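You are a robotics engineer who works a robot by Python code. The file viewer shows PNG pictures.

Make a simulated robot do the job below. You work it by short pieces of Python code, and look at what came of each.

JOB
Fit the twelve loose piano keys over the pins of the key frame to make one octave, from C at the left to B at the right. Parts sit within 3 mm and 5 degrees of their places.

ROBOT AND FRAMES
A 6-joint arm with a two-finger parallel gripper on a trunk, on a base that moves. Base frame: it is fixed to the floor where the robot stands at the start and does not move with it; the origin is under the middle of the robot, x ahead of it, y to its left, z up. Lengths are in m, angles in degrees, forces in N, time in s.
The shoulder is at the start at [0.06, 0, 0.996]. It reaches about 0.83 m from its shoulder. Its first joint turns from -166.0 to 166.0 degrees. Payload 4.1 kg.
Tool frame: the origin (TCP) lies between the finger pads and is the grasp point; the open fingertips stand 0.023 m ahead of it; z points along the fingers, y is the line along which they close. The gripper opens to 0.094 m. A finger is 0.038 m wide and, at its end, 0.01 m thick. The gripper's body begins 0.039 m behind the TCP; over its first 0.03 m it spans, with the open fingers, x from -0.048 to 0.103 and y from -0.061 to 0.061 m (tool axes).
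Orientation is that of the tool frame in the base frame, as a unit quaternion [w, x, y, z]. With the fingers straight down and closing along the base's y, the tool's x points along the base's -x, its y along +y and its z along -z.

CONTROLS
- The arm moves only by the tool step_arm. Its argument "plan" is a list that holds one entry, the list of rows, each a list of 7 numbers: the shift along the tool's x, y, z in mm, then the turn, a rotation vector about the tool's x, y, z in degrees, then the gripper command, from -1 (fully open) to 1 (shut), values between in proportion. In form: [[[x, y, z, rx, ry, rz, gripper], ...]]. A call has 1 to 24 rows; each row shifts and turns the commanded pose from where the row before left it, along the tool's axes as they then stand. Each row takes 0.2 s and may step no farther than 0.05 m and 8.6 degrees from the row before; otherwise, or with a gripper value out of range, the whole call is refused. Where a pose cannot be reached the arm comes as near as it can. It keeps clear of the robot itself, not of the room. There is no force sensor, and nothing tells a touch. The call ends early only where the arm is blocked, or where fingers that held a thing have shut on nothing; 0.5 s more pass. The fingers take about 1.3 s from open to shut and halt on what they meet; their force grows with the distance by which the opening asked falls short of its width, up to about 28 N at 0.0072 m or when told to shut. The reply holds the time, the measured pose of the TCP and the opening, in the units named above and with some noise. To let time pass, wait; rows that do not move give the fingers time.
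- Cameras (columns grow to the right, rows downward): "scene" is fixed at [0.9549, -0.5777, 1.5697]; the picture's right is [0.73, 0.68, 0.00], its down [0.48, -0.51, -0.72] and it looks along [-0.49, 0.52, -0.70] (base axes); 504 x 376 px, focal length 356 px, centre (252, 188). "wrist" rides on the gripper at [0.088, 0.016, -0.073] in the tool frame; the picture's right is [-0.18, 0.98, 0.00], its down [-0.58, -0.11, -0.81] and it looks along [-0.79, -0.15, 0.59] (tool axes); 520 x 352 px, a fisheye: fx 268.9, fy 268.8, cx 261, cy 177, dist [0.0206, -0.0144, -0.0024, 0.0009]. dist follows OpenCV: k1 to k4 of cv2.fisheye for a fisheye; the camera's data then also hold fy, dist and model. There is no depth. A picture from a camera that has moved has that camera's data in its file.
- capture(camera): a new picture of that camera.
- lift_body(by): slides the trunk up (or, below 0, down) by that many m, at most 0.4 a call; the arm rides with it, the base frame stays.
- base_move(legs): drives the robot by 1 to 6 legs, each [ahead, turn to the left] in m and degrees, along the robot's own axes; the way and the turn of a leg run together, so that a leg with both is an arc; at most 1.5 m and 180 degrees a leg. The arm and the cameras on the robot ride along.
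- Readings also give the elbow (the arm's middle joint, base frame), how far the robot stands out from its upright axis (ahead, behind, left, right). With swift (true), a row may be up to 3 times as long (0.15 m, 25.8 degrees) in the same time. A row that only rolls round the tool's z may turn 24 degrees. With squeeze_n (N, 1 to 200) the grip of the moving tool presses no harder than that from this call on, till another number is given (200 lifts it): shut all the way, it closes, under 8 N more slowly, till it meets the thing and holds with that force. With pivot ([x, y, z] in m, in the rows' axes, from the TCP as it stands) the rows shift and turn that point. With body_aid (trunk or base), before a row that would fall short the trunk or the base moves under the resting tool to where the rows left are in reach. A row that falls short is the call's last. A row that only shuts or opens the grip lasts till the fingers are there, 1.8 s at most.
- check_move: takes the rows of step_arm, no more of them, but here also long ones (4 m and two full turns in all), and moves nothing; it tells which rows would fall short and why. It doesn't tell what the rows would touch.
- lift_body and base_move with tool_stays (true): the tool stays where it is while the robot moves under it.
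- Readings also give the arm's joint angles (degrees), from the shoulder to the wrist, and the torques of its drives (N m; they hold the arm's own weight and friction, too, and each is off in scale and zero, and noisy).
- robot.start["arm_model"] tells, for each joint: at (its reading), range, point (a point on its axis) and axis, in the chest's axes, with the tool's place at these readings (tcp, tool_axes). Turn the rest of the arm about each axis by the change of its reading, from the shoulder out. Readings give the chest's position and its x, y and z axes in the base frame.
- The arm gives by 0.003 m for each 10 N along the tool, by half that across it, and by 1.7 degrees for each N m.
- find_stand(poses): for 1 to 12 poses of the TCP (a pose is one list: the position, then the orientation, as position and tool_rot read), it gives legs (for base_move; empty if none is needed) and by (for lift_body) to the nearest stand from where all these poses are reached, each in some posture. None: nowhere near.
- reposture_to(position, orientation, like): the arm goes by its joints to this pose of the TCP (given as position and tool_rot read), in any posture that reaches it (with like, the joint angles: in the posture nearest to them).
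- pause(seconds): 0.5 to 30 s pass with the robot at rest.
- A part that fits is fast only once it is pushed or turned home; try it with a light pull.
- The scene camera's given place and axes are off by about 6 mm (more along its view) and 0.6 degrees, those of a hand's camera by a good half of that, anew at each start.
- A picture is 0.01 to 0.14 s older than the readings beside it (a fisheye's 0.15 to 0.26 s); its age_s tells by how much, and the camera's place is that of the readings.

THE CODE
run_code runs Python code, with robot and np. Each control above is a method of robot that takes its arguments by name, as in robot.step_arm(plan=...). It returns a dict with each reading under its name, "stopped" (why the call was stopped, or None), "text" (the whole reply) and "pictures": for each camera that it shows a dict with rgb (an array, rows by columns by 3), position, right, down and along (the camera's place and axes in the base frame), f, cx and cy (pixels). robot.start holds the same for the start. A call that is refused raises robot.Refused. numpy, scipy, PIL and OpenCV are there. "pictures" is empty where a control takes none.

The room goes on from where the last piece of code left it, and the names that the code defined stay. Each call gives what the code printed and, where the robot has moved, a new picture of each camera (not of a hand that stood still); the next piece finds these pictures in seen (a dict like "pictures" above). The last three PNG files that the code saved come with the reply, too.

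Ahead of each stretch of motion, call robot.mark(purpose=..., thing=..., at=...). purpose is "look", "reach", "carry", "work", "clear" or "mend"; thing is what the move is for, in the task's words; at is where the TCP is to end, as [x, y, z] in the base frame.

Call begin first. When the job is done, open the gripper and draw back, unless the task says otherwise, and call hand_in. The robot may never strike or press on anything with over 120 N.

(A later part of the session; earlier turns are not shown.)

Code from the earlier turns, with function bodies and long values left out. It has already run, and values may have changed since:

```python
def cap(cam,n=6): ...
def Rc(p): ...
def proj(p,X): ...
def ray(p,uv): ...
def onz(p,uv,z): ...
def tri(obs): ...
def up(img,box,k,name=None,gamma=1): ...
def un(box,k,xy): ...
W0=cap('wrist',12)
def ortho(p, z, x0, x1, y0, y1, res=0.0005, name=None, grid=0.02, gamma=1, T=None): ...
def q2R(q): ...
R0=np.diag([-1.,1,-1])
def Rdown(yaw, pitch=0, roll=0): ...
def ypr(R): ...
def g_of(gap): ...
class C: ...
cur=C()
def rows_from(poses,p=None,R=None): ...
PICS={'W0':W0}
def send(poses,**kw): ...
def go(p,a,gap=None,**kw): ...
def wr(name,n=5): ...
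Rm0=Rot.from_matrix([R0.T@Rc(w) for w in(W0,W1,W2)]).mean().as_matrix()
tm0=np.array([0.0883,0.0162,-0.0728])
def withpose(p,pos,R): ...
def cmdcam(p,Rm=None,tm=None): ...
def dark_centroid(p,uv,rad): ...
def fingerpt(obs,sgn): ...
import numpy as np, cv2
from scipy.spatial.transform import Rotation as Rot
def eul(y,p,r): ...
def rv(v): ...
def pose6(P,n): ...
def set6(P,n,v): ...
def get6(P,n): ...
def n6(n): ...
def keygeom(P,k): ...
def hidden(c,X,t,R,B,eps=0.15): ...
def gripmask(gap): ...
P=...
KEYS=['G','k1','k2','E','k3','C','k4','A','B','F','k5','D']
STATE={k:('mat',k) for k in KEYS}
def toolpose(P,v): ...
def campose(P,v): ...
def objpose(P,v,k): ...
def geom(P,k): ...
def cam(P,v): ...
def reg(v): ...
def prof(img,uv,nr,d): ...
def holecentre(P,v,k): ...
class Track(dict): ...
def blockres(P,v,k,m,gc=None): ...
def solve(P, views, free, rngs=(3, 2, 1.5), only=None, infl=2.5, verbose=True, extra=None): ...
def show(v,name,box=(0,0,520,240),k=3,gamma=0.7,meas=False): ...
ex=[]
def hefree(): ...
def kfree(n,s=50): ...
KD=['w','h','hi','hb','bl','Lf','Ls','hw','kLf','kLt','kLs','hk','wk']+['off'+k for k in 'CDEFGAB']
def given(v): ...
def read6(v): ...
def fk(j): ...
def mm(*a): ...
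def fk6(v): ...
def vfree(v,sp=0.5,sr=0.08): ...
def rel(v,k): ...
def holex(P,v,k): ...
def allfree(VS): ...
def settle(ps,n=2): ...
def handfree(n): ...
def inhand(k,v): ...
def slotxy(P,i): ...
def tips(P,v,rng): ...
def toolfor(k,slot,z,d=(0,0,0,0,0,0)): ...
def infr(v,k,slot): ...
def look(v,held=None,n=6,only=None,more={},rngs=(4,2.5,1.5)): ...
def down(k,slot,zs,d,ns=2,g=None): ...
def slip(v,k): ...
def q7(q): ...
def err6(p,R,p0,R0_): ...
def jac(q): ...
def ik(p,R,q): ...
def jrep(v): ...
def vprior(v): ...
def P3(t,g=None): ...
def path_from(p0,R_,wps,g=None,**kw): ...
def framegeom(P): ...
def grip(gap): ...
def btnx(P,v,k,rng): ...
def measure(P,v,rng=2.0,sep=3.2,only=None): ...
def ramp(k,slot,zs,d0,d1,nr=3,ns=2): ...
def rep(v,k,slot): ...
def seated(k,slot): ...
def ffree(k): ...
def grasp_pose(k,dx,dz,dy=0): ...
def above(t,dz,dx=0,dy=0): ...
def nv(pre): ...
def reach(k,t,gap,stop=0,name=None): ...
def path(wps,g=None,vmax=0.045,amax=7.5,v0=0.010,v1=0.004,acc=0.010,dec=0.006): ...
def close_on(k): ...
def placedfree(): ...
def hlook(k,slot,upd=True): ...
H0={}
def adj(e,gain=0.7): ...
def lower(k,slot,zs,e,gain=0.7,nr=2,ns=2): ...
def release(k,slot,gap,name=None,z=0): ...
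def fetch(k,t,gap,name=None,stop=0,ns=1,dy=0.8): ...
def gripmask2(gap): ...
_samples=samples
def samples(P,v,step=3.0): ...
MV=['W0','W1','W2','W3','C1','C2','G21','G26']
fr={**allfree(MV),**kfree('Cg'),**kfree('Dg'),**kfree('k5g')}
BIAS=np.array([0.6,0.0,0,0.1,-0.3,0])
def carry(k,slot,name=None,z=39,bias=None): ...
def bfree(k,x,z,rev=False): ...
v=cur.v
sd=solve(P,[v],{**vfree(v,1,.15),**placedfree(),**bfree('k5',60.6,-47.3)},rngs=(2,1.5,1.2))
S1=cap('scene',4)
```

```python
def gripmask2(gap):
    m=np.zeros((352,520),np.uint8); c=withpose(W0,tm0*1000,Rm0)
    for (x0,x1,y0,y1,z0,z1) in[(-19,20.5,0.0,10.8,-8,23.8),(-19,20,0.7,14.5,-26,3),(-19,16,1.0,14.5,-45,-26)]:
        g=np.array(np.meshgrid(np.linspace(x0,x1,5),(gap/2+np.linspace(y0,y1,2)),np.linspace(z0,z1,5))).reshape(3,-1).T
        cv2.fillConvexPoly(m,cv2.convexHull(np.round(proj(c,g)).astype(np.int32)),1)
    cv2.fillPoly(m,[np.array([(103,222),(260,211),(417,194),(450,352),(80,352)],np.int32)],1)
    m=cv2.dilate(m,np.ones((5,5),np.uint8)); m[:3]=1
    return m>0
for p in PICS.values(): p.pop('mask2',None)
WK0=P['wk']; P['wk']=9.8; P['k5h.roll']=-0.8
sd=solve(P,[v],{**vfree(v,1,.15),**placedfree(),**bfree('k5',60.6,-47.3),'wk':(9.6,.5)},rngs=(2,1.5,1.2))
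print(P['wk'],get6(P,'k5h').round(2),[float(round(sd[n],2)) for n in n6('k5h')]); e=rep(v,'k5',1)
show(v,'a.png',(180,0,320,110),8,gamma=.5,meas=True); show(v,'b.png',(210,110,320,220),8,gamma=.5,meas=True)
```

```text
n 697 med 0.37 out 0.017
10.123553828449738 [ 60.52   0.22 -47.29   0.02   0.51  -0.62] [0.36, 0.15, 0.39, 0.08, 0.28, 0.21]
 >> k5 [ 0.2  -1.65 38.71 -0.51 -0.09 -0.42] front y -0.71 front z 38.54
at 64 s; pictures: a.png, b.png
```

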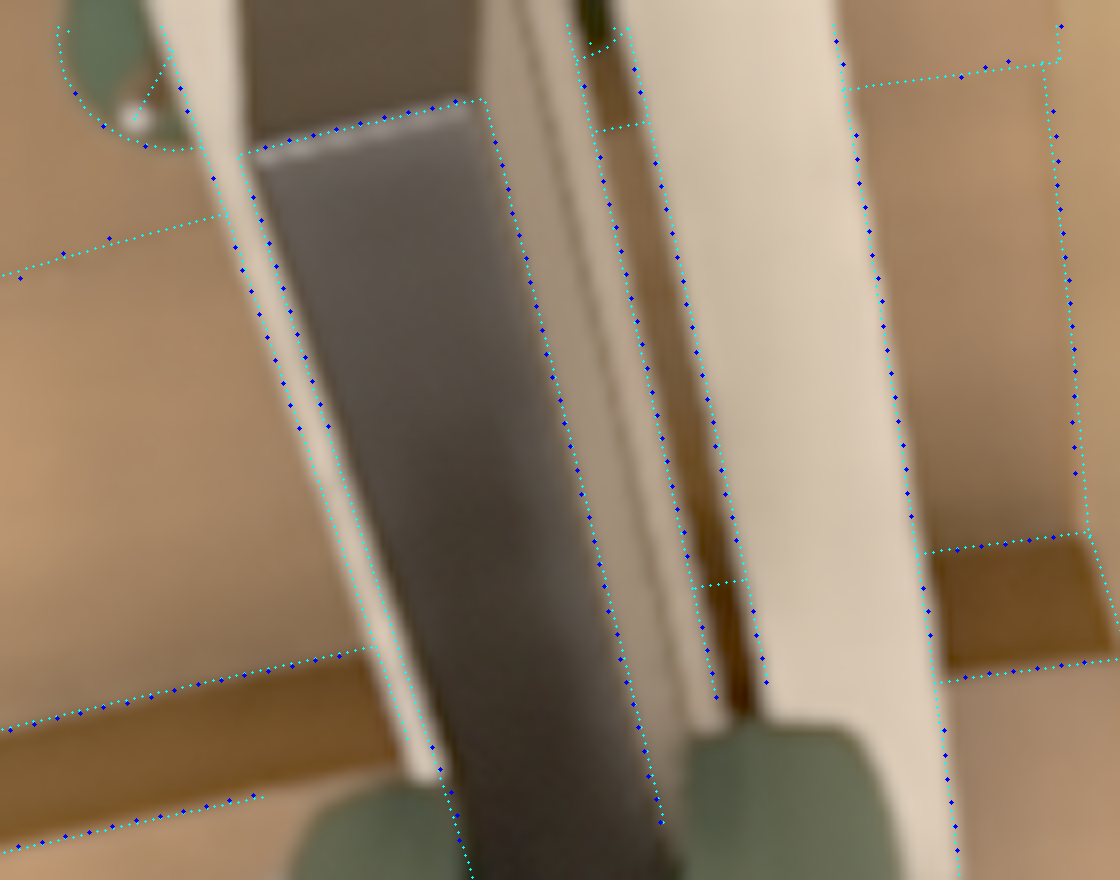

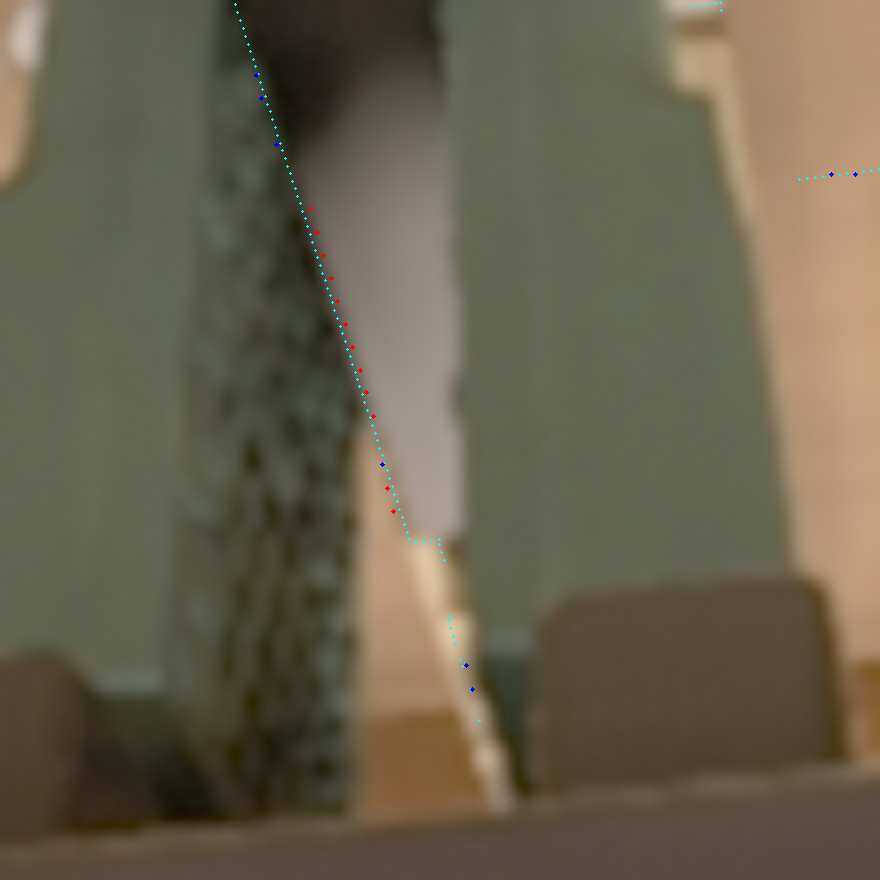

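```python
def cmdcorr(k,slot):
    tf,Rf=pose6(P,'fr'); th,Rh=pose6(P,k+'h'); x,y=slotxy(P,slot); Rt=cur.R@R0
    c=np.r_[Rf.T@(cur.p*1000+Rt@th-tf)-[x,y,0],Rot.from_matrix(Rf.T@Rt@Rh).as_euler('ZYX',degrees=True)]; c[2]=0; return c
def hlook(k,slot):
    v=nv('H'); n=k+'h'
    if k not in H0: H0[k]=get6(P,n)+[0,0,0,0,.2,0]
    sg=(.4,.2,.2,.08,.4,.15) if k[0]!='k' else (.4,.05,.3,.02,.5,.06)
    hf={m:(H0[k][i],s) for i,(m,s) in enumerate(zip(n6(n),sg))}
    look(v,k,more={**placedfree(),**hf},only=['fr',k]+[q for q in KEYS if STATE[q][0]=='frame']); print(' in-hand change',(get6(P,n)-H0[k]).round(2)); cur.v=v
    cur.corr=cmdcorr(k,slot)
    e=rep(v,k,slot); print('    tail y',round(e[1]+np.radians(e[3])*(200 if k[0]!='k' else 179),2),'corr',cur.corr.round(2)); return e
def lower(k,slot,zs,e,gain=0.7,nr=2,ns=2,aim=(0,0,0,0,0,0)):
    c=adj(np.array(e)-aim,gain); r=ramp(k,slot,zs,cur.corr,c,nr=nr,ns=ns); cur.corr=c; return r
def gripmask2(gap):
    m=np.zeros((352,520),np.uint8); c=withpose(W0,tm0*1000,Rm0)
    for (x0,x1,y0,y1,z0,z1) in[(-19,20.5,0.0,10.8,0,23.8),(-19,21,0.0,14.5,-45,3)]:
        g=np.array(np.meshgrid(np.linspace(x0,x1,5),(gap/2+np.linspace(y0,y1,2)),np.linspace(z0,z1,5))).reshape(3,-1).T
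        cv2.fillConvexPoly(m,cv2.convexHull(np.round(proj(c,g)).astype(np.int32)),1)
    cv2.fillPoly(m,[np.array([(103,222),(260,211),(417,194),(450,352),(80,352)],np.int32)],1)
    m=cv2.dilate(m,np.ones((5,5),np.uint8)); m[:3]=1
    return m>0
for p in PICS.values(): p.pop('mask2',None)
P['wk']=9.9
H0['k5']=np.array([60.55,0.25,-47.2,-0.03,0.5,-0.5]); set6(P,'k5h',H0['k5'])
e=hlook('k5',1)
lower('k5',1,[38.5,37.5,36.5],e,gain=0.85,nr=3,aim=(0.2,0,0,0,-1.1,0)); e=hlook('k5',1)
```

```text
H28 cam in cmd tool [ 88.14  15.52 -72.12] [-0.011 -0.14  -0.105] sd 0.0
n 543 med 0.49 out 0.024
 fit [-0.84 -0.48 -0.4  -0.09 -0.2  -0.12] sd [0.21 0.16 0.19 0.05 0.08 0.07] prior [-0.27 -0.12  0.18 -0.02 -0.24 -0.11] fk [-0.58  0.11  0.91  0.01 -0.2  -0.06]
 in-hand change [-0.36  0.02  0.03 -0.    0.23 -0.04]
 >> k5 [-0.12 -1.53 38.78 -0.6   0.12 -0.42] front y -0.42 front z 39.0
    tail y -3.42 corr [ 0.36 -0.68  0.   -0.51  0.34 -0.36]
t 65.3 cmd [517.8 376.2 935.7] [-16.48  -1.42   0.36] err [-1.4  0.2  0.4] [-0.08  0.32  0.03] gap 0.0104 tq [0.33, -18.69, 0.35, -7.17, -0.17, -0.2, -0.17]
H29 cam in cmd tool [ 86.63  15.46 -72.9 ] [-0.019  0.264 -0.056] sd 0.0
n 567 med 0.45 out 0.023
 fit [-0.04 -0.03 -0.32 -0.13  0.29 -0.01] sd [0.2  0.15 0.18 0.05 0.08 0.07] prior [-0.01 -0.34  0.07 -0.07  0.23  0.09] fk [ 0.57 -0.26  1.1  -0.08  0.21  0.1 ]
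 in-hand change [-0.47  0.02  0.14 -0.01  0.3  -0.04]
 >> k5 [ 0.28  0.37 35.99 -0.13 -0.35 -0.27] front y 0.61 front z 35.36
    tail y -0.04 corr [ 0.52  0.62  0.    0.   -0.62 -0.18]
at 65 s; pictures: scene, wrist
```

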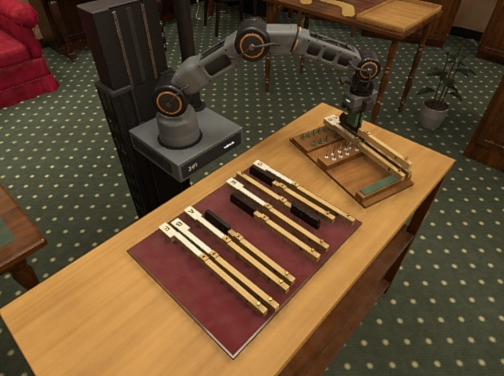

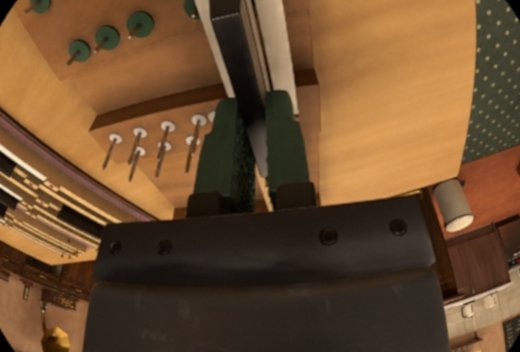

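```python
def scene_view(twin):
    v='S'+twin; p=cap('scene',3); del p['all']; PICS[v]=p; reg(v); p['twin']=twin
    m=np.ones((376,504),np.uint8); m[100:225,280:440]=0; c=cam(P,v); t,R=toolpose(P,twin)
    for b in[(-22,22,-24,24,-45,25),(-50,105,-63,63,-250,-37)]:
        g=np.array(np.meshgrid(b[:2],b[2:4],b[4:])).reshape(3,-1).T@R.T+t
        cv2.fillConvexPoly(m,cv2.convexHull(np.round(proj(c,g)).astype(np.int32)),1)
    p['mask']=cv2.dilate(m,np.ones((5,5),np.uint8))>0; return v
def hlook(k,slot):
    v=nv('H'); n=k+'h'
    if k not in H0: H0[k]=get6(P,n)+[0,0,0,0,.2,0]
    sg=(.4,.2,.2,.08,.4,.15) if k[0]!='k' else (.4,.05,.3,.02,.5,.06)
    hf={m:(H0[k][i],s) for i,(m,s) in enumerate(zip(n6(n),sg))}
    wr(v,6); reg(v); set6(P,v,vprior(v)); PICS[v]['held']=k; only=['fr',k]+[q for q in KEYS if STATE[q][0]=='frame']
    solve(P,[v],vfree(v,1,.15),rngs=(4,2.5),only=only,verbose=False)
    sv=scene_view(v)
    sd=solve(P,[v,sv],{**vfree(v,1,.15),**placedfree(),**hf},rngs=(2,1.5),only=only)
    print(' fit',get6(P,v).round(2),'prior',vprior(v).round(2),'\n in-hand change',(get6(P,n)-H0[k]).round(2),'sd',np.round([sd[m] for m in n6(n)],2)); cur.v=v
    cur.corr=cmdcorr(k,slot)
    e=rep(v,k,slot); print('    tail y',round(e[1]+np.radians(e[3])*(200 if k[0]!='k' else 179),2),'corr',cur.corr.round(2)); return e
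lower('k5',1,[35.5,34,32,29.5,27.5],e,gain=0.5,aim=(0.2,0,0,0,-0.9,0)); e=hlook('k5',1)
show('S'+cur.v,'a.png',(285,100,425,215),9,meas=True)
```

```text
t 66.8 cmd [517.5 376.  926.3] [-16.42  -1.7    0.43] err [-1.3  0.9 -0.4] [-0.03 -0.08  0.06] gap 0.0104 tq [0.32, -17.9, 0.45, -7.61, -0.12, -0.08, -0.18]
H30 cam in cmd tool [ 87.97  17.26 -72.64] [-0.138 -0.073  0.056] sd 1.1102230246251565e-16
n 593 med 0.5 out 0.024
 fit [-0.42  0.27 -0.19 -0.17 -0.03  0.02] prior [-0.11  0.5  -0.07 -0.1  -0.15  0.06] 
 in-hand change [-0.46  0.03  0.12 -0.01  0.31 -0.03] sd [0.2  0.04 0.27 0.02 0.18 0.06]
 >> k5 [ 0.04  0.42 27.31 -0.11 -0.92 -0.07] front y 0.62 front z 25.63
    tail y 0.07 corr [ 0.49  0.44  0.    0.06 -0.89 -0.1 ]
at 67 s; pictures: scene, wrist, a.png
```

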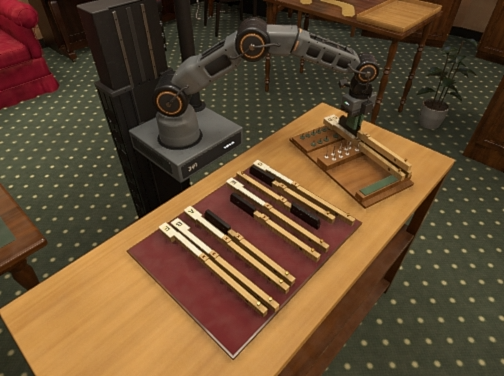

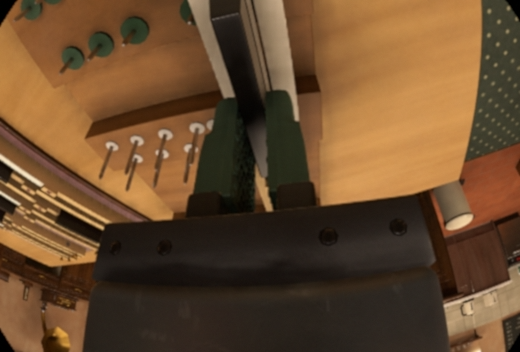

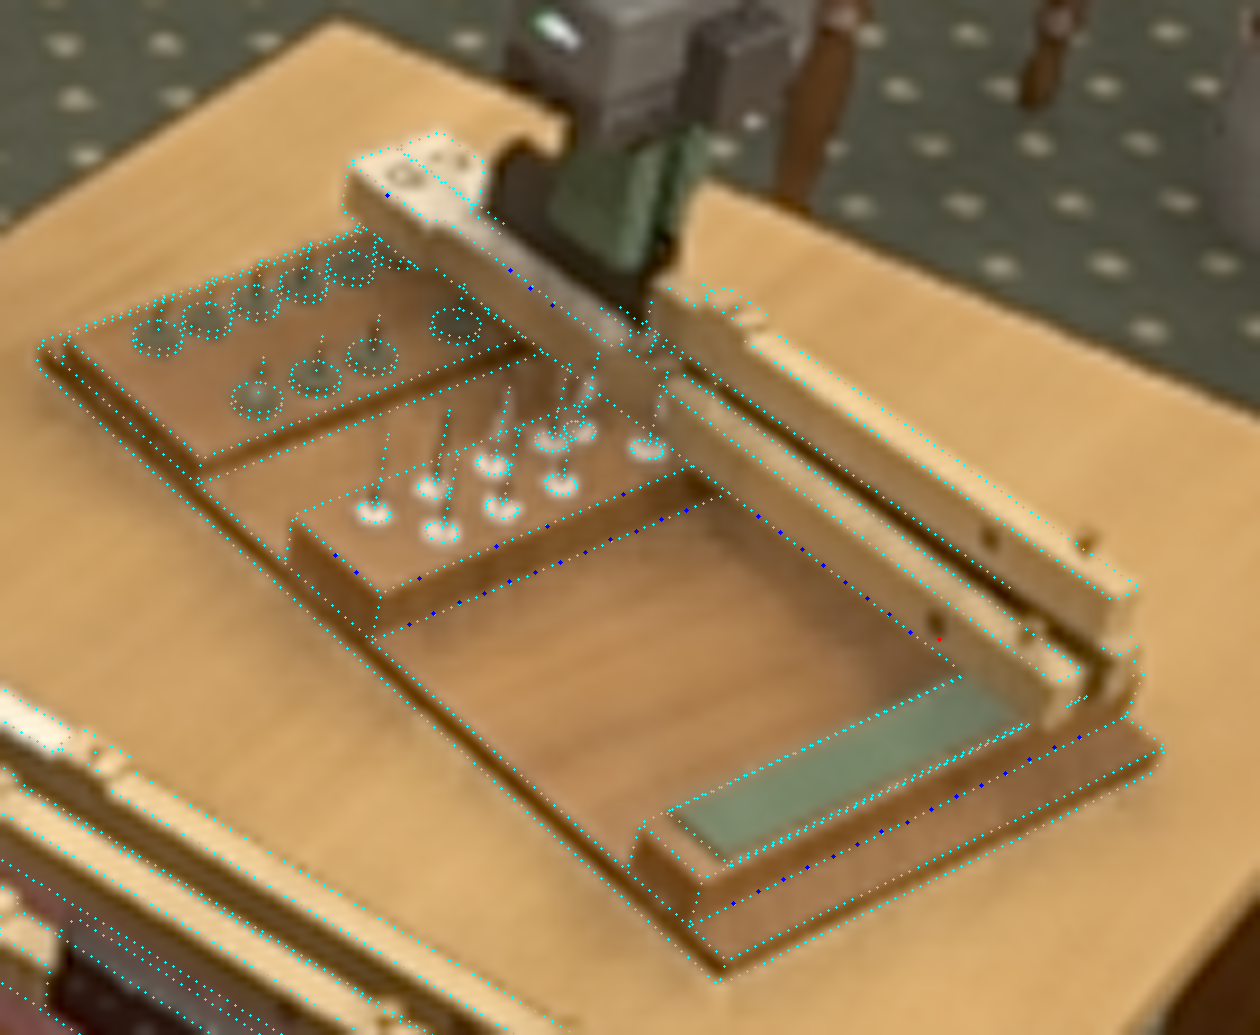

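```python
_m4=measure
def measure(P,v,rng=2.0,sep=3.2,only=None):
    if PICS[v].get('model')!='fisheye': return _m4(P,v,1.1,1.8,only)
    return _m4(P,v,rng,sep,only)
aimB=(0.2,0,0,0,-0.9,0)
lower('k5',1,[26,24,22,20,18,16,13.5],e,gain=0.3,aim=aimB); e=hlook('k5',1)
if e[2]<14.7 and e[4]>-1.5:
    lower('k5',1,[12,9.5,7,4,1.5,0,-1],e,gain=0.5,nr=6,aim=(0.2,0,0,0,0,0)); e=hlook('k5',1)
```

```text
t 68.7 cmd [517.5 375.8 912.3] [-16.38  -1.7    0.44] err [ 0.1  1.4 -0.7] [-0.06 -0.07  0.16] gap 0.0104 tq [-0.11, -18.58, 0.21, -6.89, -0.13, -0.13, -0.15]
H31 cam in cmd tool [ 89.43  16.87 -71.85] [-0.183 -0.     0.131] sd 1.1102230246251565e-16
n 802 med 0.45 out 0.021
 fit [-0.66  0.14 -0.55 -0.2  -0.12  0.05] prior [-0.26  0.63 -0.48 -0.15 -0.13  0.14] 
 in-hand change [-0.34  0.03  0.34 -0.    0.15 -0.03] sd [0.18 0.04 0.21 0.02 0.14 0.06]
 >> k5 [ 0.06  0.12 13.28 -0.1  -1.14 -0.01] front y 0.29 front z 11.19
    tail y -0.18 corr [ 0.66  0.32  0.    0.1  -1.04 -0.09]
t 70.6 cmd [518.  375.6 898.2] [-16.34  -1.12   0.44] err [-1.1  1.8  1.9] [-0.11 -0.02  0.42] gap 0.0104 tq [1.11, -17.0, 0.47, -6.53, -0.42, -0.14, -0.15]
H32 cam in cmd tool [ 89.1   15.43 -72.55] [-0.283 -0.084  0.108] sd 5.551115123125783e-17
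n 799 med 0.5 out 0.016
 fit [-1.49  0.68  1.4  -0.22 -0.16  0.27] prior [-0.56  0.31  0.49 -0.16 -0.2   0.31] 
 in-hand change [ 0.11  0.02 -0.19 -0.   -0.08 -0.01] sd [0.27 0.04 0.28 0.02 0.23 0.06]
 >> k5 [-0.36  0.48 -0.02 -0.07 -0.79  0.23] front y 0.62 front z -1.47
    tail y 0.25 corr [ 1.18  0.25  0.    0.15 -0.7  -0.07]
at 71 s; pictures: scene, wrist
```

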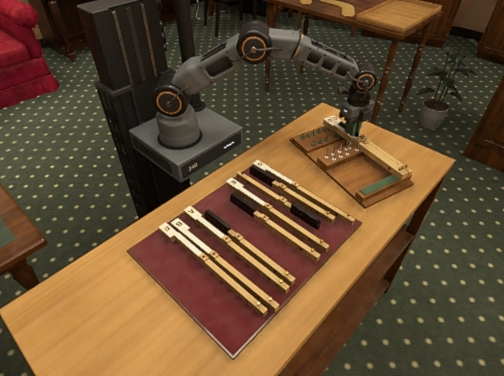

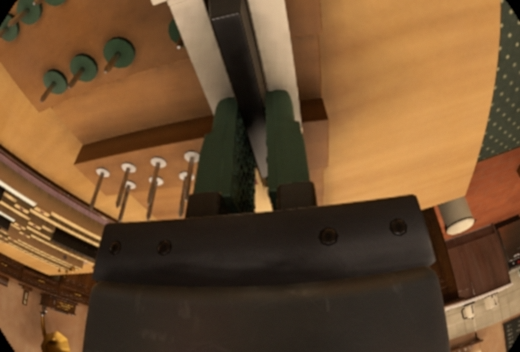

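```python
def close_on(k):
    send([(cur.p,cur.R,1.0),(cur.p,cur.R,1.0)]); n=k+'g'; set6(P,n,get6(P,STATE[k][1])); old=get6(P,n); STATE[k]=('mat',n); v=nv('G')
    wr(v,6); reg(v); set6(P,v,vprior(v)); PICS[v]['held']=k
    solve(P,[v],vfree(v,1,.15),rngs=(4,2.5),only=[q for q in STATE if q!=k],verbose=False)
    t,R=toolpose(P,v); ya=ypr(R)[0]; P[n+'.yaw']=ya+180*np.round((old[3]-ya)/180); P[n+'.y']=t[1]+0.3+np.tan(np.radians(ya))*(P[n+'.x']-t[0])
    sd=solve(P,[v],{**vfree(v,1,.15),n+'.x':(None,.5),n+'.y':(None,3),n+'.yaw':(None,2)},rngs=(3,2,1.5))
    print(' fit',get6(P,v).round(2),'prior',vprior(v).round(2),'sd',np.round([sd[m] for m in n6(v)],2))
    print(' in hand',rel(v,k).round(2),'moved',(get6(P,n)-old).round(2)); inhand(k,v); show(v,'a.png',meas=True); return v
release('k5',1,20,'black key for C sharp')
fetch('E',grasp_pose('E',-32,35),20,dy=1.0)
v=close_on('E')
BIAS=np.array([0.8,0.2,0,0.1,-0.3,0])
if 0.0105<cur.r['finger_gap']<0.013 and abs(P['Eh.x']-32)<2:
    e=carry('E',4,z=38)
```

```text
t 71.5 cmd [518.  375.6 899.7] [-16.34  -1.12   0.44] err [-0.7  0.6  2.4] [-0.22  0.35 -0.21] gap 0.0205 tq [-0.25, -18.12, 0.35, -6.5, -0.16, -0.22, -0.04]
rows 17
t 75.2 cmd [490.  -54.2 860.6] [-0.11 -0.    0.2 ] err [-1.2  0.1 -0.7] [-0.35  0.23 -0.09] gap 0.0205 tq [0.26, -12.98, 0.27, -5.19, -0.09, -0.17, -0.09]
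t 76.2 cmd [490.  -54.2 860.6] [-0.11 -0.    0.2 ] err [-0.9  1.5  0.2] [0.22 0.23 0.03] gap 0.0119 tq [0.29, -12.58, 0.39, -5.46, -0.08, -0.05, -0.2]
G33 cam in cmd tool [ 87.78  17.41 -72.06] [ 0.058  0.164 -0.304] sd 5.551115123125783e-17
n 1061 med 0.61 out 0.053
 fit [-0.04  1.37 -0.95  0.12  0.12 -0.19] prior [-0.09  0.97 -0.21  0.2   0.15 -0.02] sd [0.06 0.02 0.02 0.02 0.02 0.01]
 in hand [ 32.01   0.39 -33.99  -0.    -0.12  -0.01] moved [-0.1   2.54  0.    0.12  0.    0.  ]
rows 16
t 79.9 cmd [514.1 334.1 925.4] [-16.41  -0.18   0.01] err [-2.4  0.5  0.7] [ 0.08 -0.01  0.25] gap 0.0118 tq [0.45, -17.5, 0.34, -6.93, -0.06, -0.15, -0.13]
H34 cam in cmd tool [ 89.09  16.2  -72.68] [-0.042 -0.063 -0.265] sd 1.1102230246251565e-16
n 784 med 0.42 out 0.006
 fit [-1.76  0.38 -0.08  0.12 -0.07  0.03] prior [-0.83  0.26  0.22  0.12 -0.12  0.12] 
 in-hand change [-0.08  0.01 -0.02 -0.01 -0.01 -0.06] sd [0.2  0.08 0.14 0.05 0.15 0.12]
 >> E [-1.03  0.17 37.94  0.22 -0.17 -0.02] front y -0.34 front z 37.55
    tail y 0.93 corr [ 0.72  0.21  0.    0.09 -0.11 -0.06]
at 80 s; pictures: scene, wrist, a.png
```

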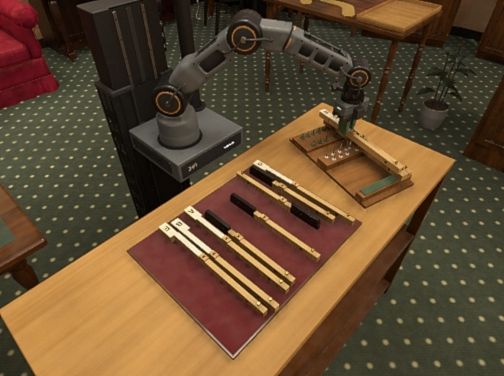

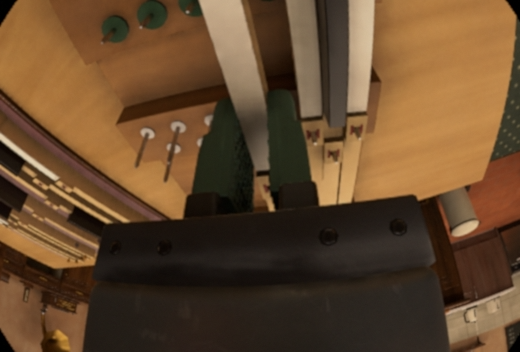

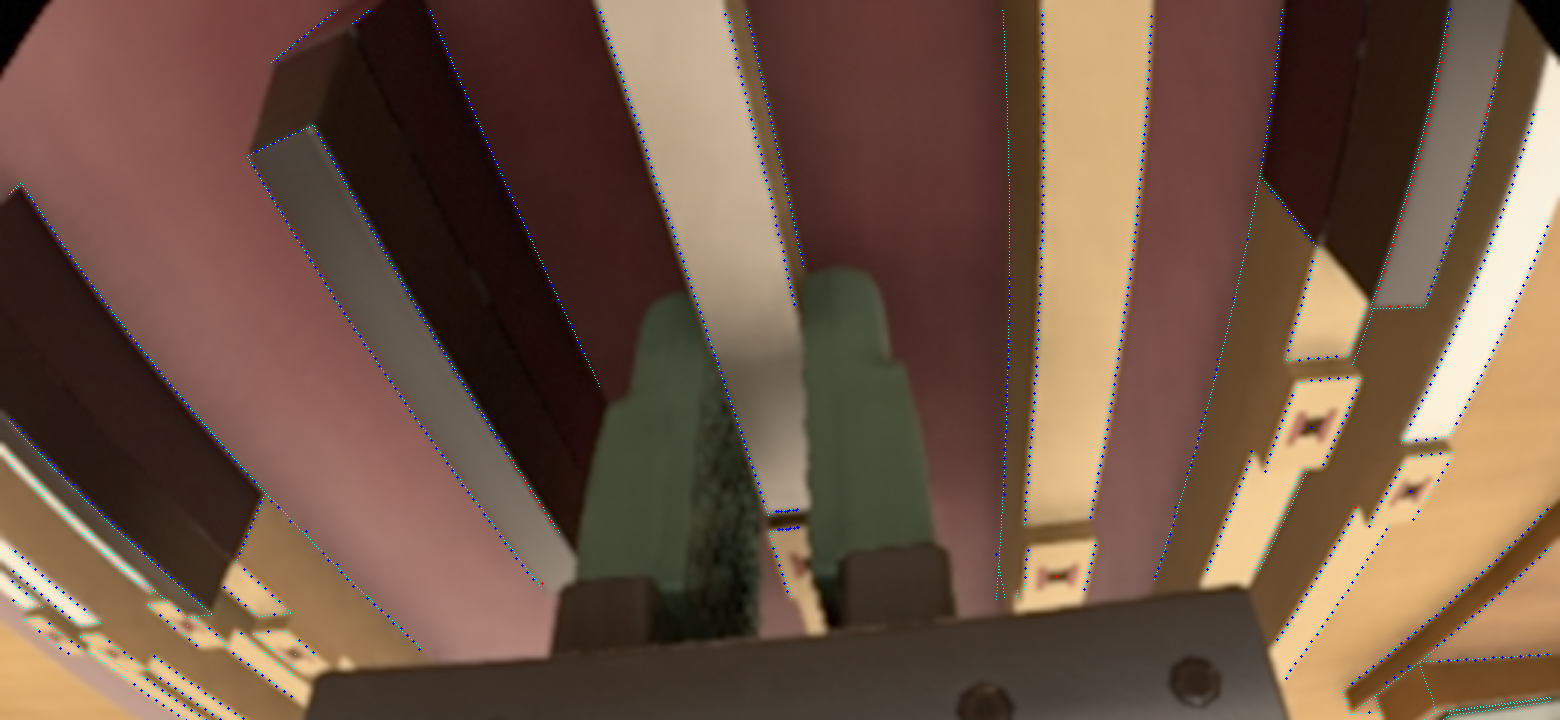

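```python
def insert_white(k,slot,e,zend=-1.5):
    lower(k,slot,[37,36,34.5,32,28.5,26],e,gain=0.6); e=hlook(k,slot)
    fy=e[1]-np.radians(e[3])*150
    if e[2]<27.8 and abs(fy)<0.85:
        lower(k,slot,[z for z in(24,21,17,13,9.5,6,2.5,0) if z>zend+1]+[zend],e,gain=0.3); e=hlook(k,slot)
    else: print('HALTED')
    return e
e=insert_white('E',4,e)
```

```text
t 81.6 cmd [514.7 333.9 913.5] [-16.54  -0.08   0.01] err [-1.2  1.9  0.6] [ 0.21 -0.13  0.14] gap 0.0118 tq [0.23, -17.38, 0.11, -6.88, -0.09, -0.12, -0.14]
H35 cam in cmd tool [ 89.74  16.82 -71.45] [-0.034 -0.09  -0.229] sd 5.551115123125783e-17
n 796 med 0.46 out 0.041
 fit [-1.57  0.45  0.    0.2  -0.1  -0.02] prior [-0.63  0.97 -0.19  0.16 -0.17  0.04] 
 in-hand change [-0.02  0.   -0.06 -0.01 -0.01 -0.05] sd [0.2  0.08 0.14 0.05 0.16 0.13]
 >> E [-0.18  0.21 26.01  0.15 -0.11 -0.04] front y -0.15 front z 25.76
    tail y 0.74 corr [ 1.4   0.1   0.   -0.04 -0.01 -0.05]
t 83.9 cmd [514.8 333.9 886. ] [-16.58  -0.05   0.02] err [-0.7  1.   2.3] [ 0.26 -0.26  0.26] gap 0.0118 tq [1.59, -16.05, 0.32, -6.18, -0.46, -0.36, -0.17]
H36 cam in cmd tool [ 89.6   16.25 -74.24] [-0.1   -0.258 -0.449] sd 0.0
n 910 med 0.46 out 0.008
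 fit [-1.12  0.57  1.82  0.27 -0.22  0.12] prior [-0.37  0.57  1.59  0.3  -0.34  0.08] 
 in-hand change [ 0.14  0.02 -0.07  0.04 -0.2  -0.01] sd [0.2  0.08 0.14 0.05 0.14 0.13]
 >> E [ 0.48  0.54  0.4   0.24 -0.34  0.18] front y -0.03 front z -0.39
    tail y 1.38 corr [ 1.62  0.06  0.   -0.03 -0.16  0.  ]
at 84 s; pictures: scene, wrist
```

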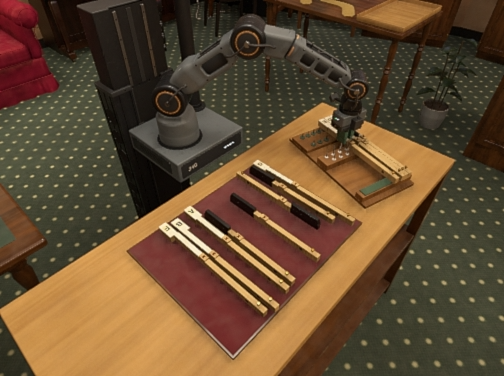

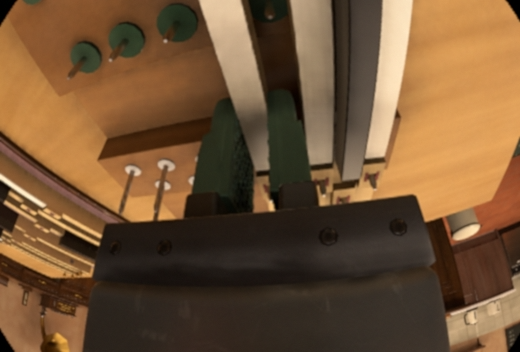

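```python
def centre(e,g=0.7):
    c=cur.corr.copy(); c[1]-=g*e[1]; c[3]-=g*e[3]; cur.corr=c
centre(e); release('E',4,17.5)
P['wk']=9.4
tP=(mm(352.5,-297.5,855),np.array([0,0,0.2]))
fetch('F',tP,29,dy=0,stop=22,ns=2)
v=nv('L'); look(v); print(rel(v,'F').round(2),rel(v,'B').round(2))
print('F front',rel(v,'F')[0]-P['Lf'],'B front',rel(v,'B')[0]-P['Lf']); show(v,'a.png',meas=True)
```

```text
t 84.8 cmd [514.7 333.6 887.6] [-16.75  -0.05   0.02] err [-0.1  0.4  0.6] [ 0.07 -0.05  0.11] gap 0.0175 tq [-0.32, -17.03, 0.36, -6.61, -0.13, -0.13, -0.11]
rows 22
t 89.7 cmd [ 352.5 -297.5  877. ] [0.  0.  0.2] err [ 0.4 -0.4  1.8] [ 0.23 -0.    0.03] gap 0.0285 tq [0.5, -11.63, 0.16, -5.64, -0.1, -0.09, -0.19]
L37 cam in cmd tool [ 87.8   15.26 -73.85] [-0.013  0.052 -0.332] sd 0.0
n 214 med 0.39 out 0.0
 fit [ 0.28 -0.14  0.99  0.07  0.03  0.06] sd [0.15 0.08 0.13 0.06 0.07 0.06] prior [ 0.31 -0.31  0.92  0.22 -0.02  0.02] fk [ 0.59  0.35  1.68  0.17 -0.03 -0.04]
[169.42   6.81 -52.34  -0.15  -0.03  -0.26] [180.99  29.29 -52.44   0.88  -0.03  -0.26]
F front 10.717223658602848 B front 22.293347415537966
at 90 s; pictures: scene, wrist, a.png
```

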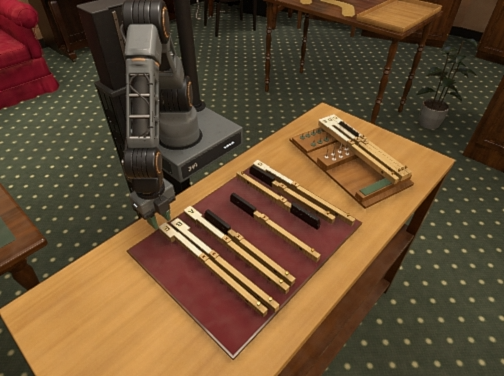

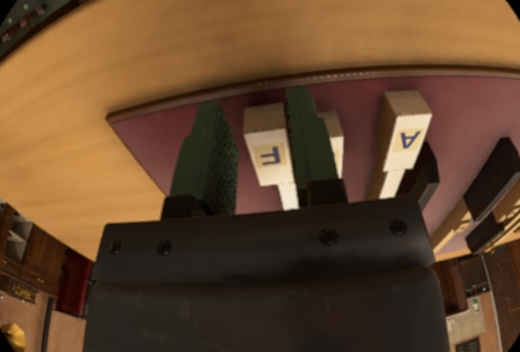

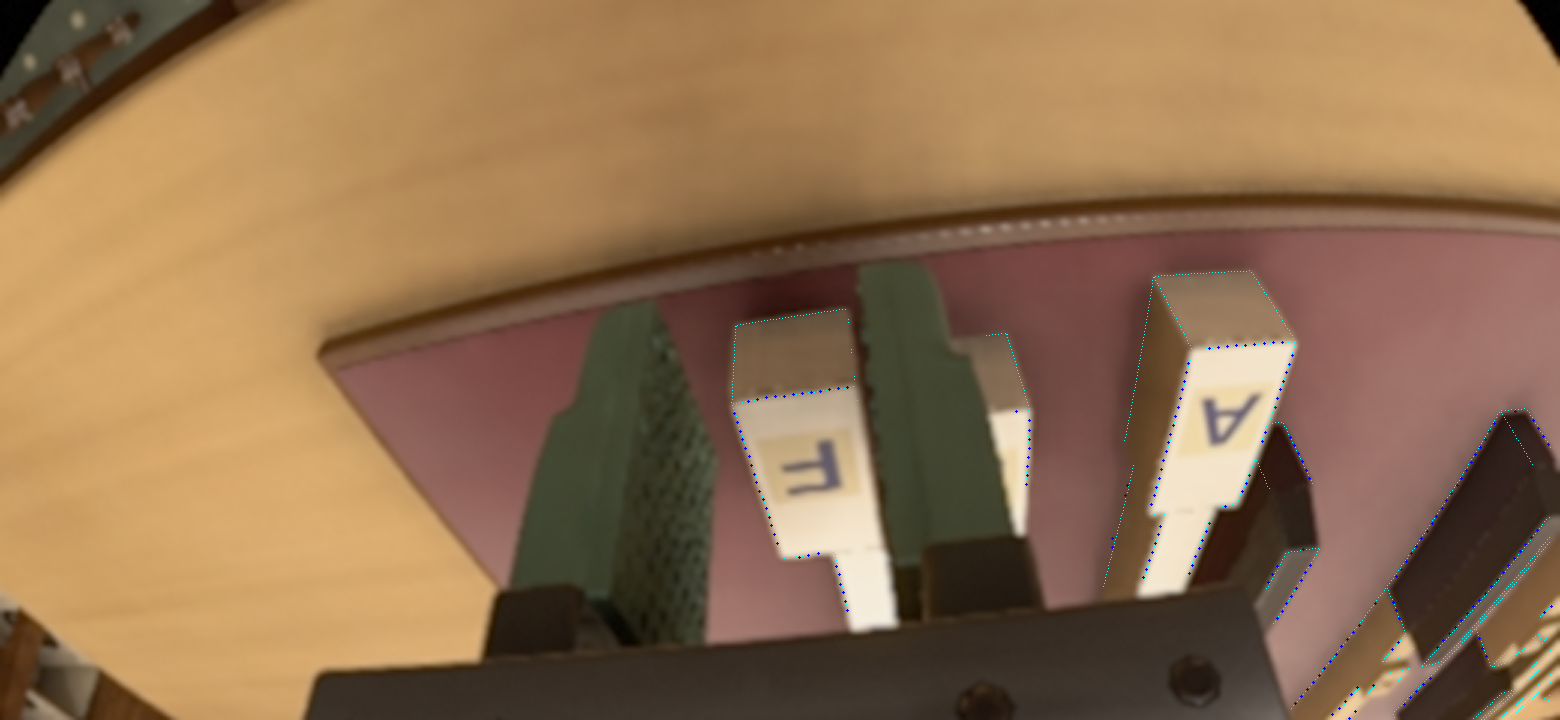

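```python
c=cam(P,v); t_,R_=toolpose(P,v)
for xy in[(717,455),(655,302),(857,268)]: print((onz(c,un((0,0),3,xy),t_[2]-23)-t_).round(1))
robot.mark(purpose='work',thing='F key',at=[0.353,-0.315,0.853])
a=np.array([0,0,.2])
ps=path([(mm(352.7,-297.5,862),a),(mm(352.7,-298.5,854),a),(mm(353,-302,853),a),(mm(354,-315,853),a+[2,0,0])],vmax=0.006,v0=0.006)
send(settle(ps,2))
set6(P,'F2p',get6(P,'F')+[0,-7,0,2.7,0,0]); STATE['F']=('mat','F2p')
v=nv('L'); look(v,more={'F2p.x':(None,1),'F2p.y':(None,4),'F2p.yaw':(None,1.5)},rngs=(4,3,2,1.5)); print(get6(P,'F2p').round(2)); show(v,'a.png',meas=True)
S1=cap('scene',3); cS=withpose(S1,campose(P,'S0')[0]/1000,campose(P,'S0')[1]); ortho(cS,0.846,0.33,0.78,-0.38,-0.15,0.0004,'b.png');
```

```text
[ 15.9 -14.1 -23. ]
[-19.2 -14.8 -23. ]
[-19.4  15.2 -23. ]
t 91.8 cmd [ 354. -315.  853.] [2.  0.  0.2] err [-0.8  0.4  1.8] [-0.05 -0.    0.03] gap 0.0285 tq [0.52, -12.33, 0.47, -5.52, -0.18, 0.03, -0.08]
L38 cam in cmd tool [ 89.68  16.59 -72.84] [-0.146 -0.011 -0.08 ] sd 1.1102230246251565e-16
n 172 med 0.3 out 0.0
 fit [-0.68  0.73  1.28 -0.07 -0.02  0.13] sd [0.34 0.2  0.29 0.09 0.08 0.08] prior [-0.64  0.26  0.54 -0.05 -0.05  0.09] fk [-0.44  0.52  2.39 -0.11 -0.01  0.09]
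[ 522.42 -297.11    0.      2.27    0.      0.  ]
at 92 s; pictures: scene, wrist, a.png, b.png
```

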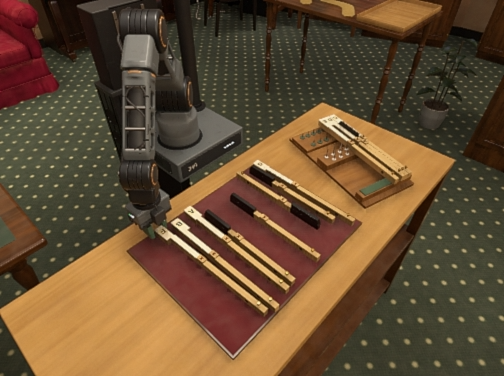

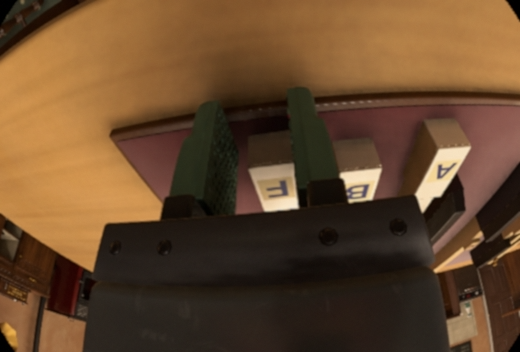

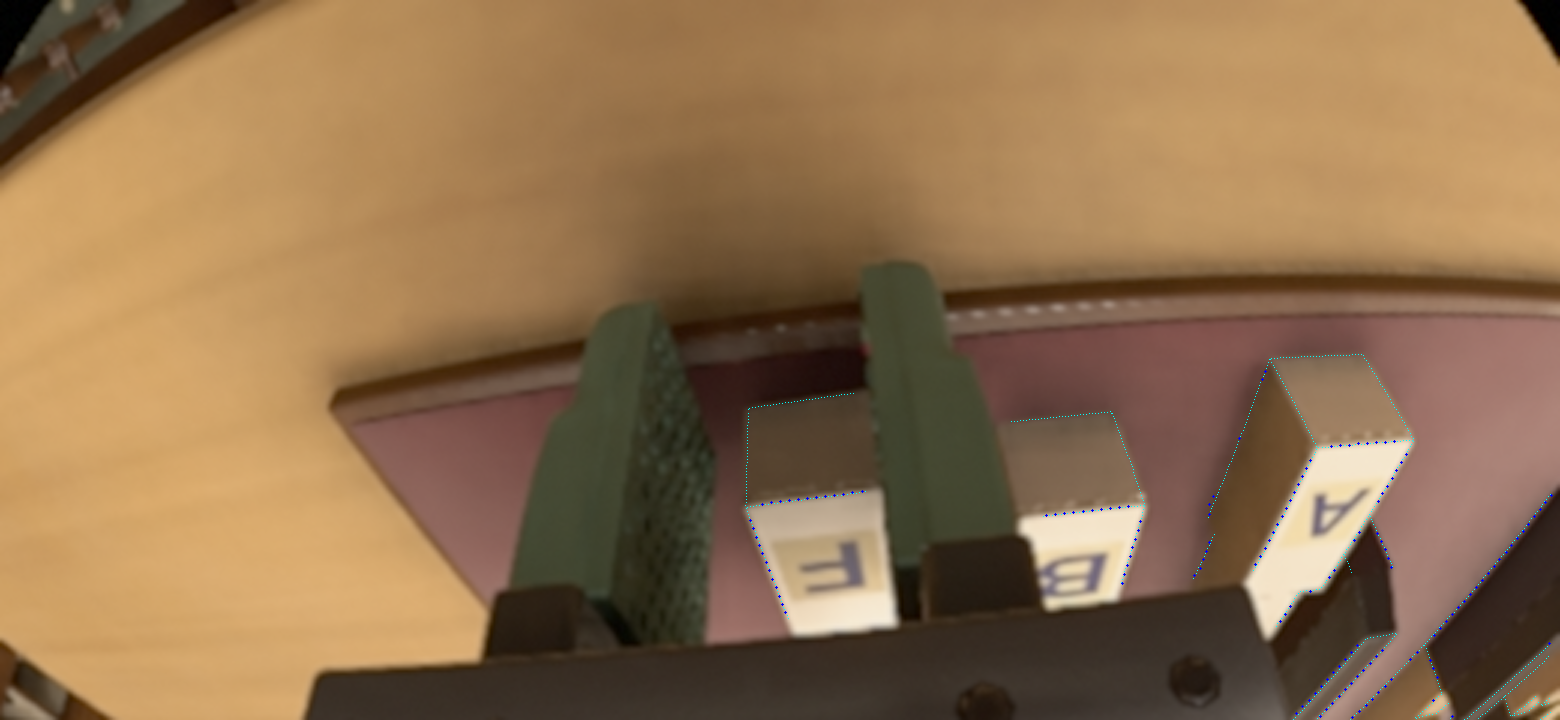

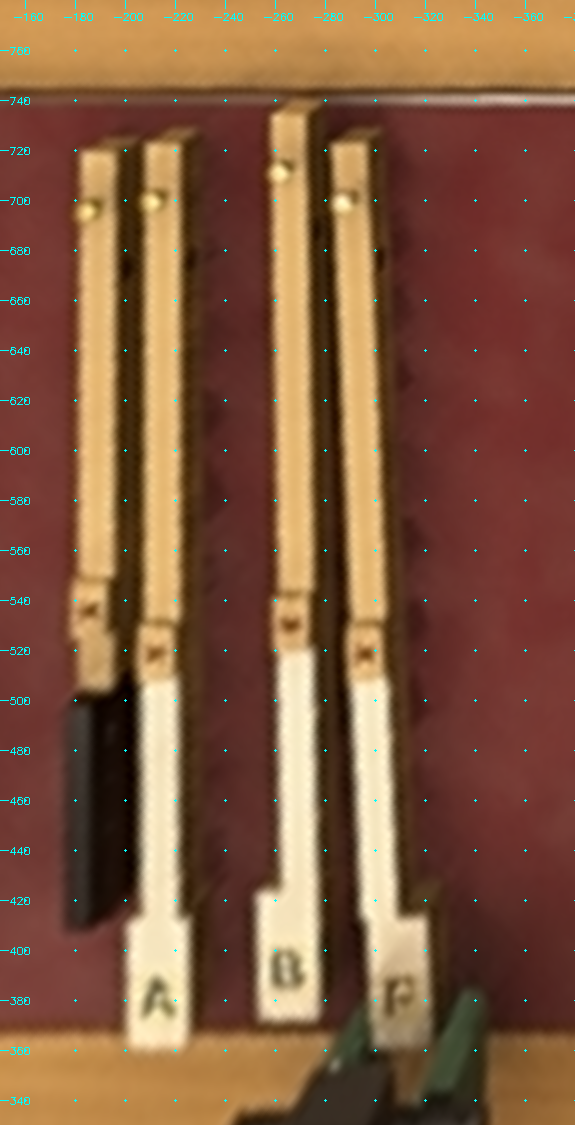

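```python
tF=grasp_pose('F',-34,39.3,dy=-0.3)
robot.mark(purpose='reach',thing='F key',at=list(tF[0]))
ps=path([(mm(358,-312.5,866),tF[1]),(mm(385,-309,878),tF[1]),above(tF,10,-14,-0.5),tF],vmax=0.03)
ps=[(p,R,cur.g if p[0]<0.39 else g_of(0.018)) for p,R,g in ps]
send(settle(ps,2))
v=nv('L'); look(v,more={'F2p.x':(None,1),'F2p.y':(None,1),'F2p.yaw':(None,.5)}); r_=rel(v,'F'); print(get6(P,'F2p').round(2),r_.round(2))
if 37.6<-r_[2]<39.8 and abs(r_[1])<2: close_on('F')
```

```text
t 94.1 cmd [ 488.5 -299.1  864.9] [2.27 0.   0.2 ] err [-0.2  0.6  0.9] [0.13 0.11 0.15] gap 0.0178 tq [0.66, -16.08, 0.17, -5.97, -0.1, -0.19, -0.14]
L39 cam in cmd tool [ 88.33  15.64 -74.37] [-0.172  0.057 -0.294] sd 1.1102230246251565e-16
n 612 med 0.5 out 0.023
 fit [-0.08  0.31  0.58  0.13  0.1   0.16] sd [0.21 0.04 0.14 0.05 0.06 0.06] prior [-0.02  0.13  0.78  0.15  0.04  0.16] fk [-0.03  0.34  1.49  0.16  0.1   0.17]
[ 522.23 -297.44    0.      2.29    0.      0.  ] [ 33.93  -0.36 -39.83  -0.11  -0.09  -0.36]
at 94 s; pictures: scene, wrist
```

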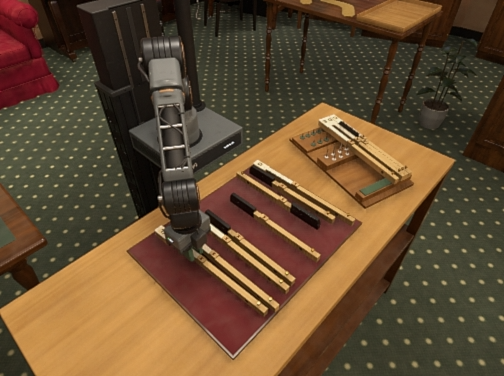

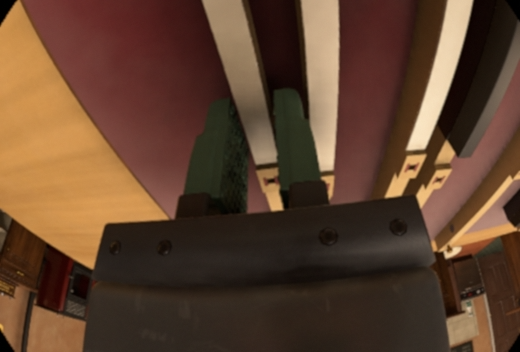

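```python
close_on('F')
BIAS=np.array([1.3,0.0,0,-0.05,-0.3,0])
if 0.0095<cur.r['finger_gap']<0.013 and abs(P['Fh.x']-34)<2:
    e=carry('F',5,z=38,bias=BIAS+[0,-0.2,0,0,-0.9,0]); print(get6(P,'Ef').round(2),slotxy(P,4))
    show(cur.v,'a.png',meas=True); show('S'+cur.v,'b.png',(285,100,425,215),8,meas=True)
```

```text
t 95.1 cmd [ 488.5 -299.1  864.9] [2.27 0.   0.2 ] err [-0.3  0.5  0.9] [0.13 0.11 0.15] gap 0.0118 tq [0.29, -16.07, 0.22, -5.92, 0.01, -0.18, -0.16]
G40 cam in cmd tool [ 88.43  15.54 -74.37] [-0.179  0.038 -0.306] sd 1.1102230246251565e-16
n 639 med 0.52 out 0.025
 fit [-0.13  0.25  0.59  0.16  0.04  0.15] prior [-0.07  0.08  0.8   0.16  0.03  0.16] sd [0.21 0.04 0.14 0.05 0.06 0.06]
 in hand [ 33.91   0.34 -39.88   0.04  -0.03  -0.36] moved [-0.05  0.65  0.    0.19  0.    0.  ]
rows 21
t 100.0 cmd [508.1 321.1 930.7] [-16.61  -1.17   0.36] err [0.1 0.4 0.7] [ 0.27 -0.14  0.18] gap 0.0118 tq [0.39, -16.85, 0.28, -7.43, -0.12, -0.2, -0.13]
H41 cam in cmd tool [ 88.71  17.78 -72.42] [-0.052 -0.181 -0.191] sd 5.551115123125783e-17
n 862 med 0.39 out 0.002
 fit [-0.25  0.61  0.78  0.15 -0.21  0.02] prior [ 0.19  0.66  0.2   0.18 -0.23  0.05] 
 in-hand change [-0.08  0.03 -0.03 -0.02  0.11 -0.09] sd [0.2  0.08 0.15 0.05 0.16 0.13]
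 >> F [ 0.94  0.49 38.86  0.08 -1.08 -0.01] front y 0.29 front z 36.32
    tail y 0.78 corr [ 1.22 -0.17  0.   -0.07 -0.89 -0.09]
[ 0.   20.78  0.14 -0.15 -0.11 -0.04] (0.0, 20.573723424926776)
at 100 s; pictures: scene, wrist, a.png, b.png
```

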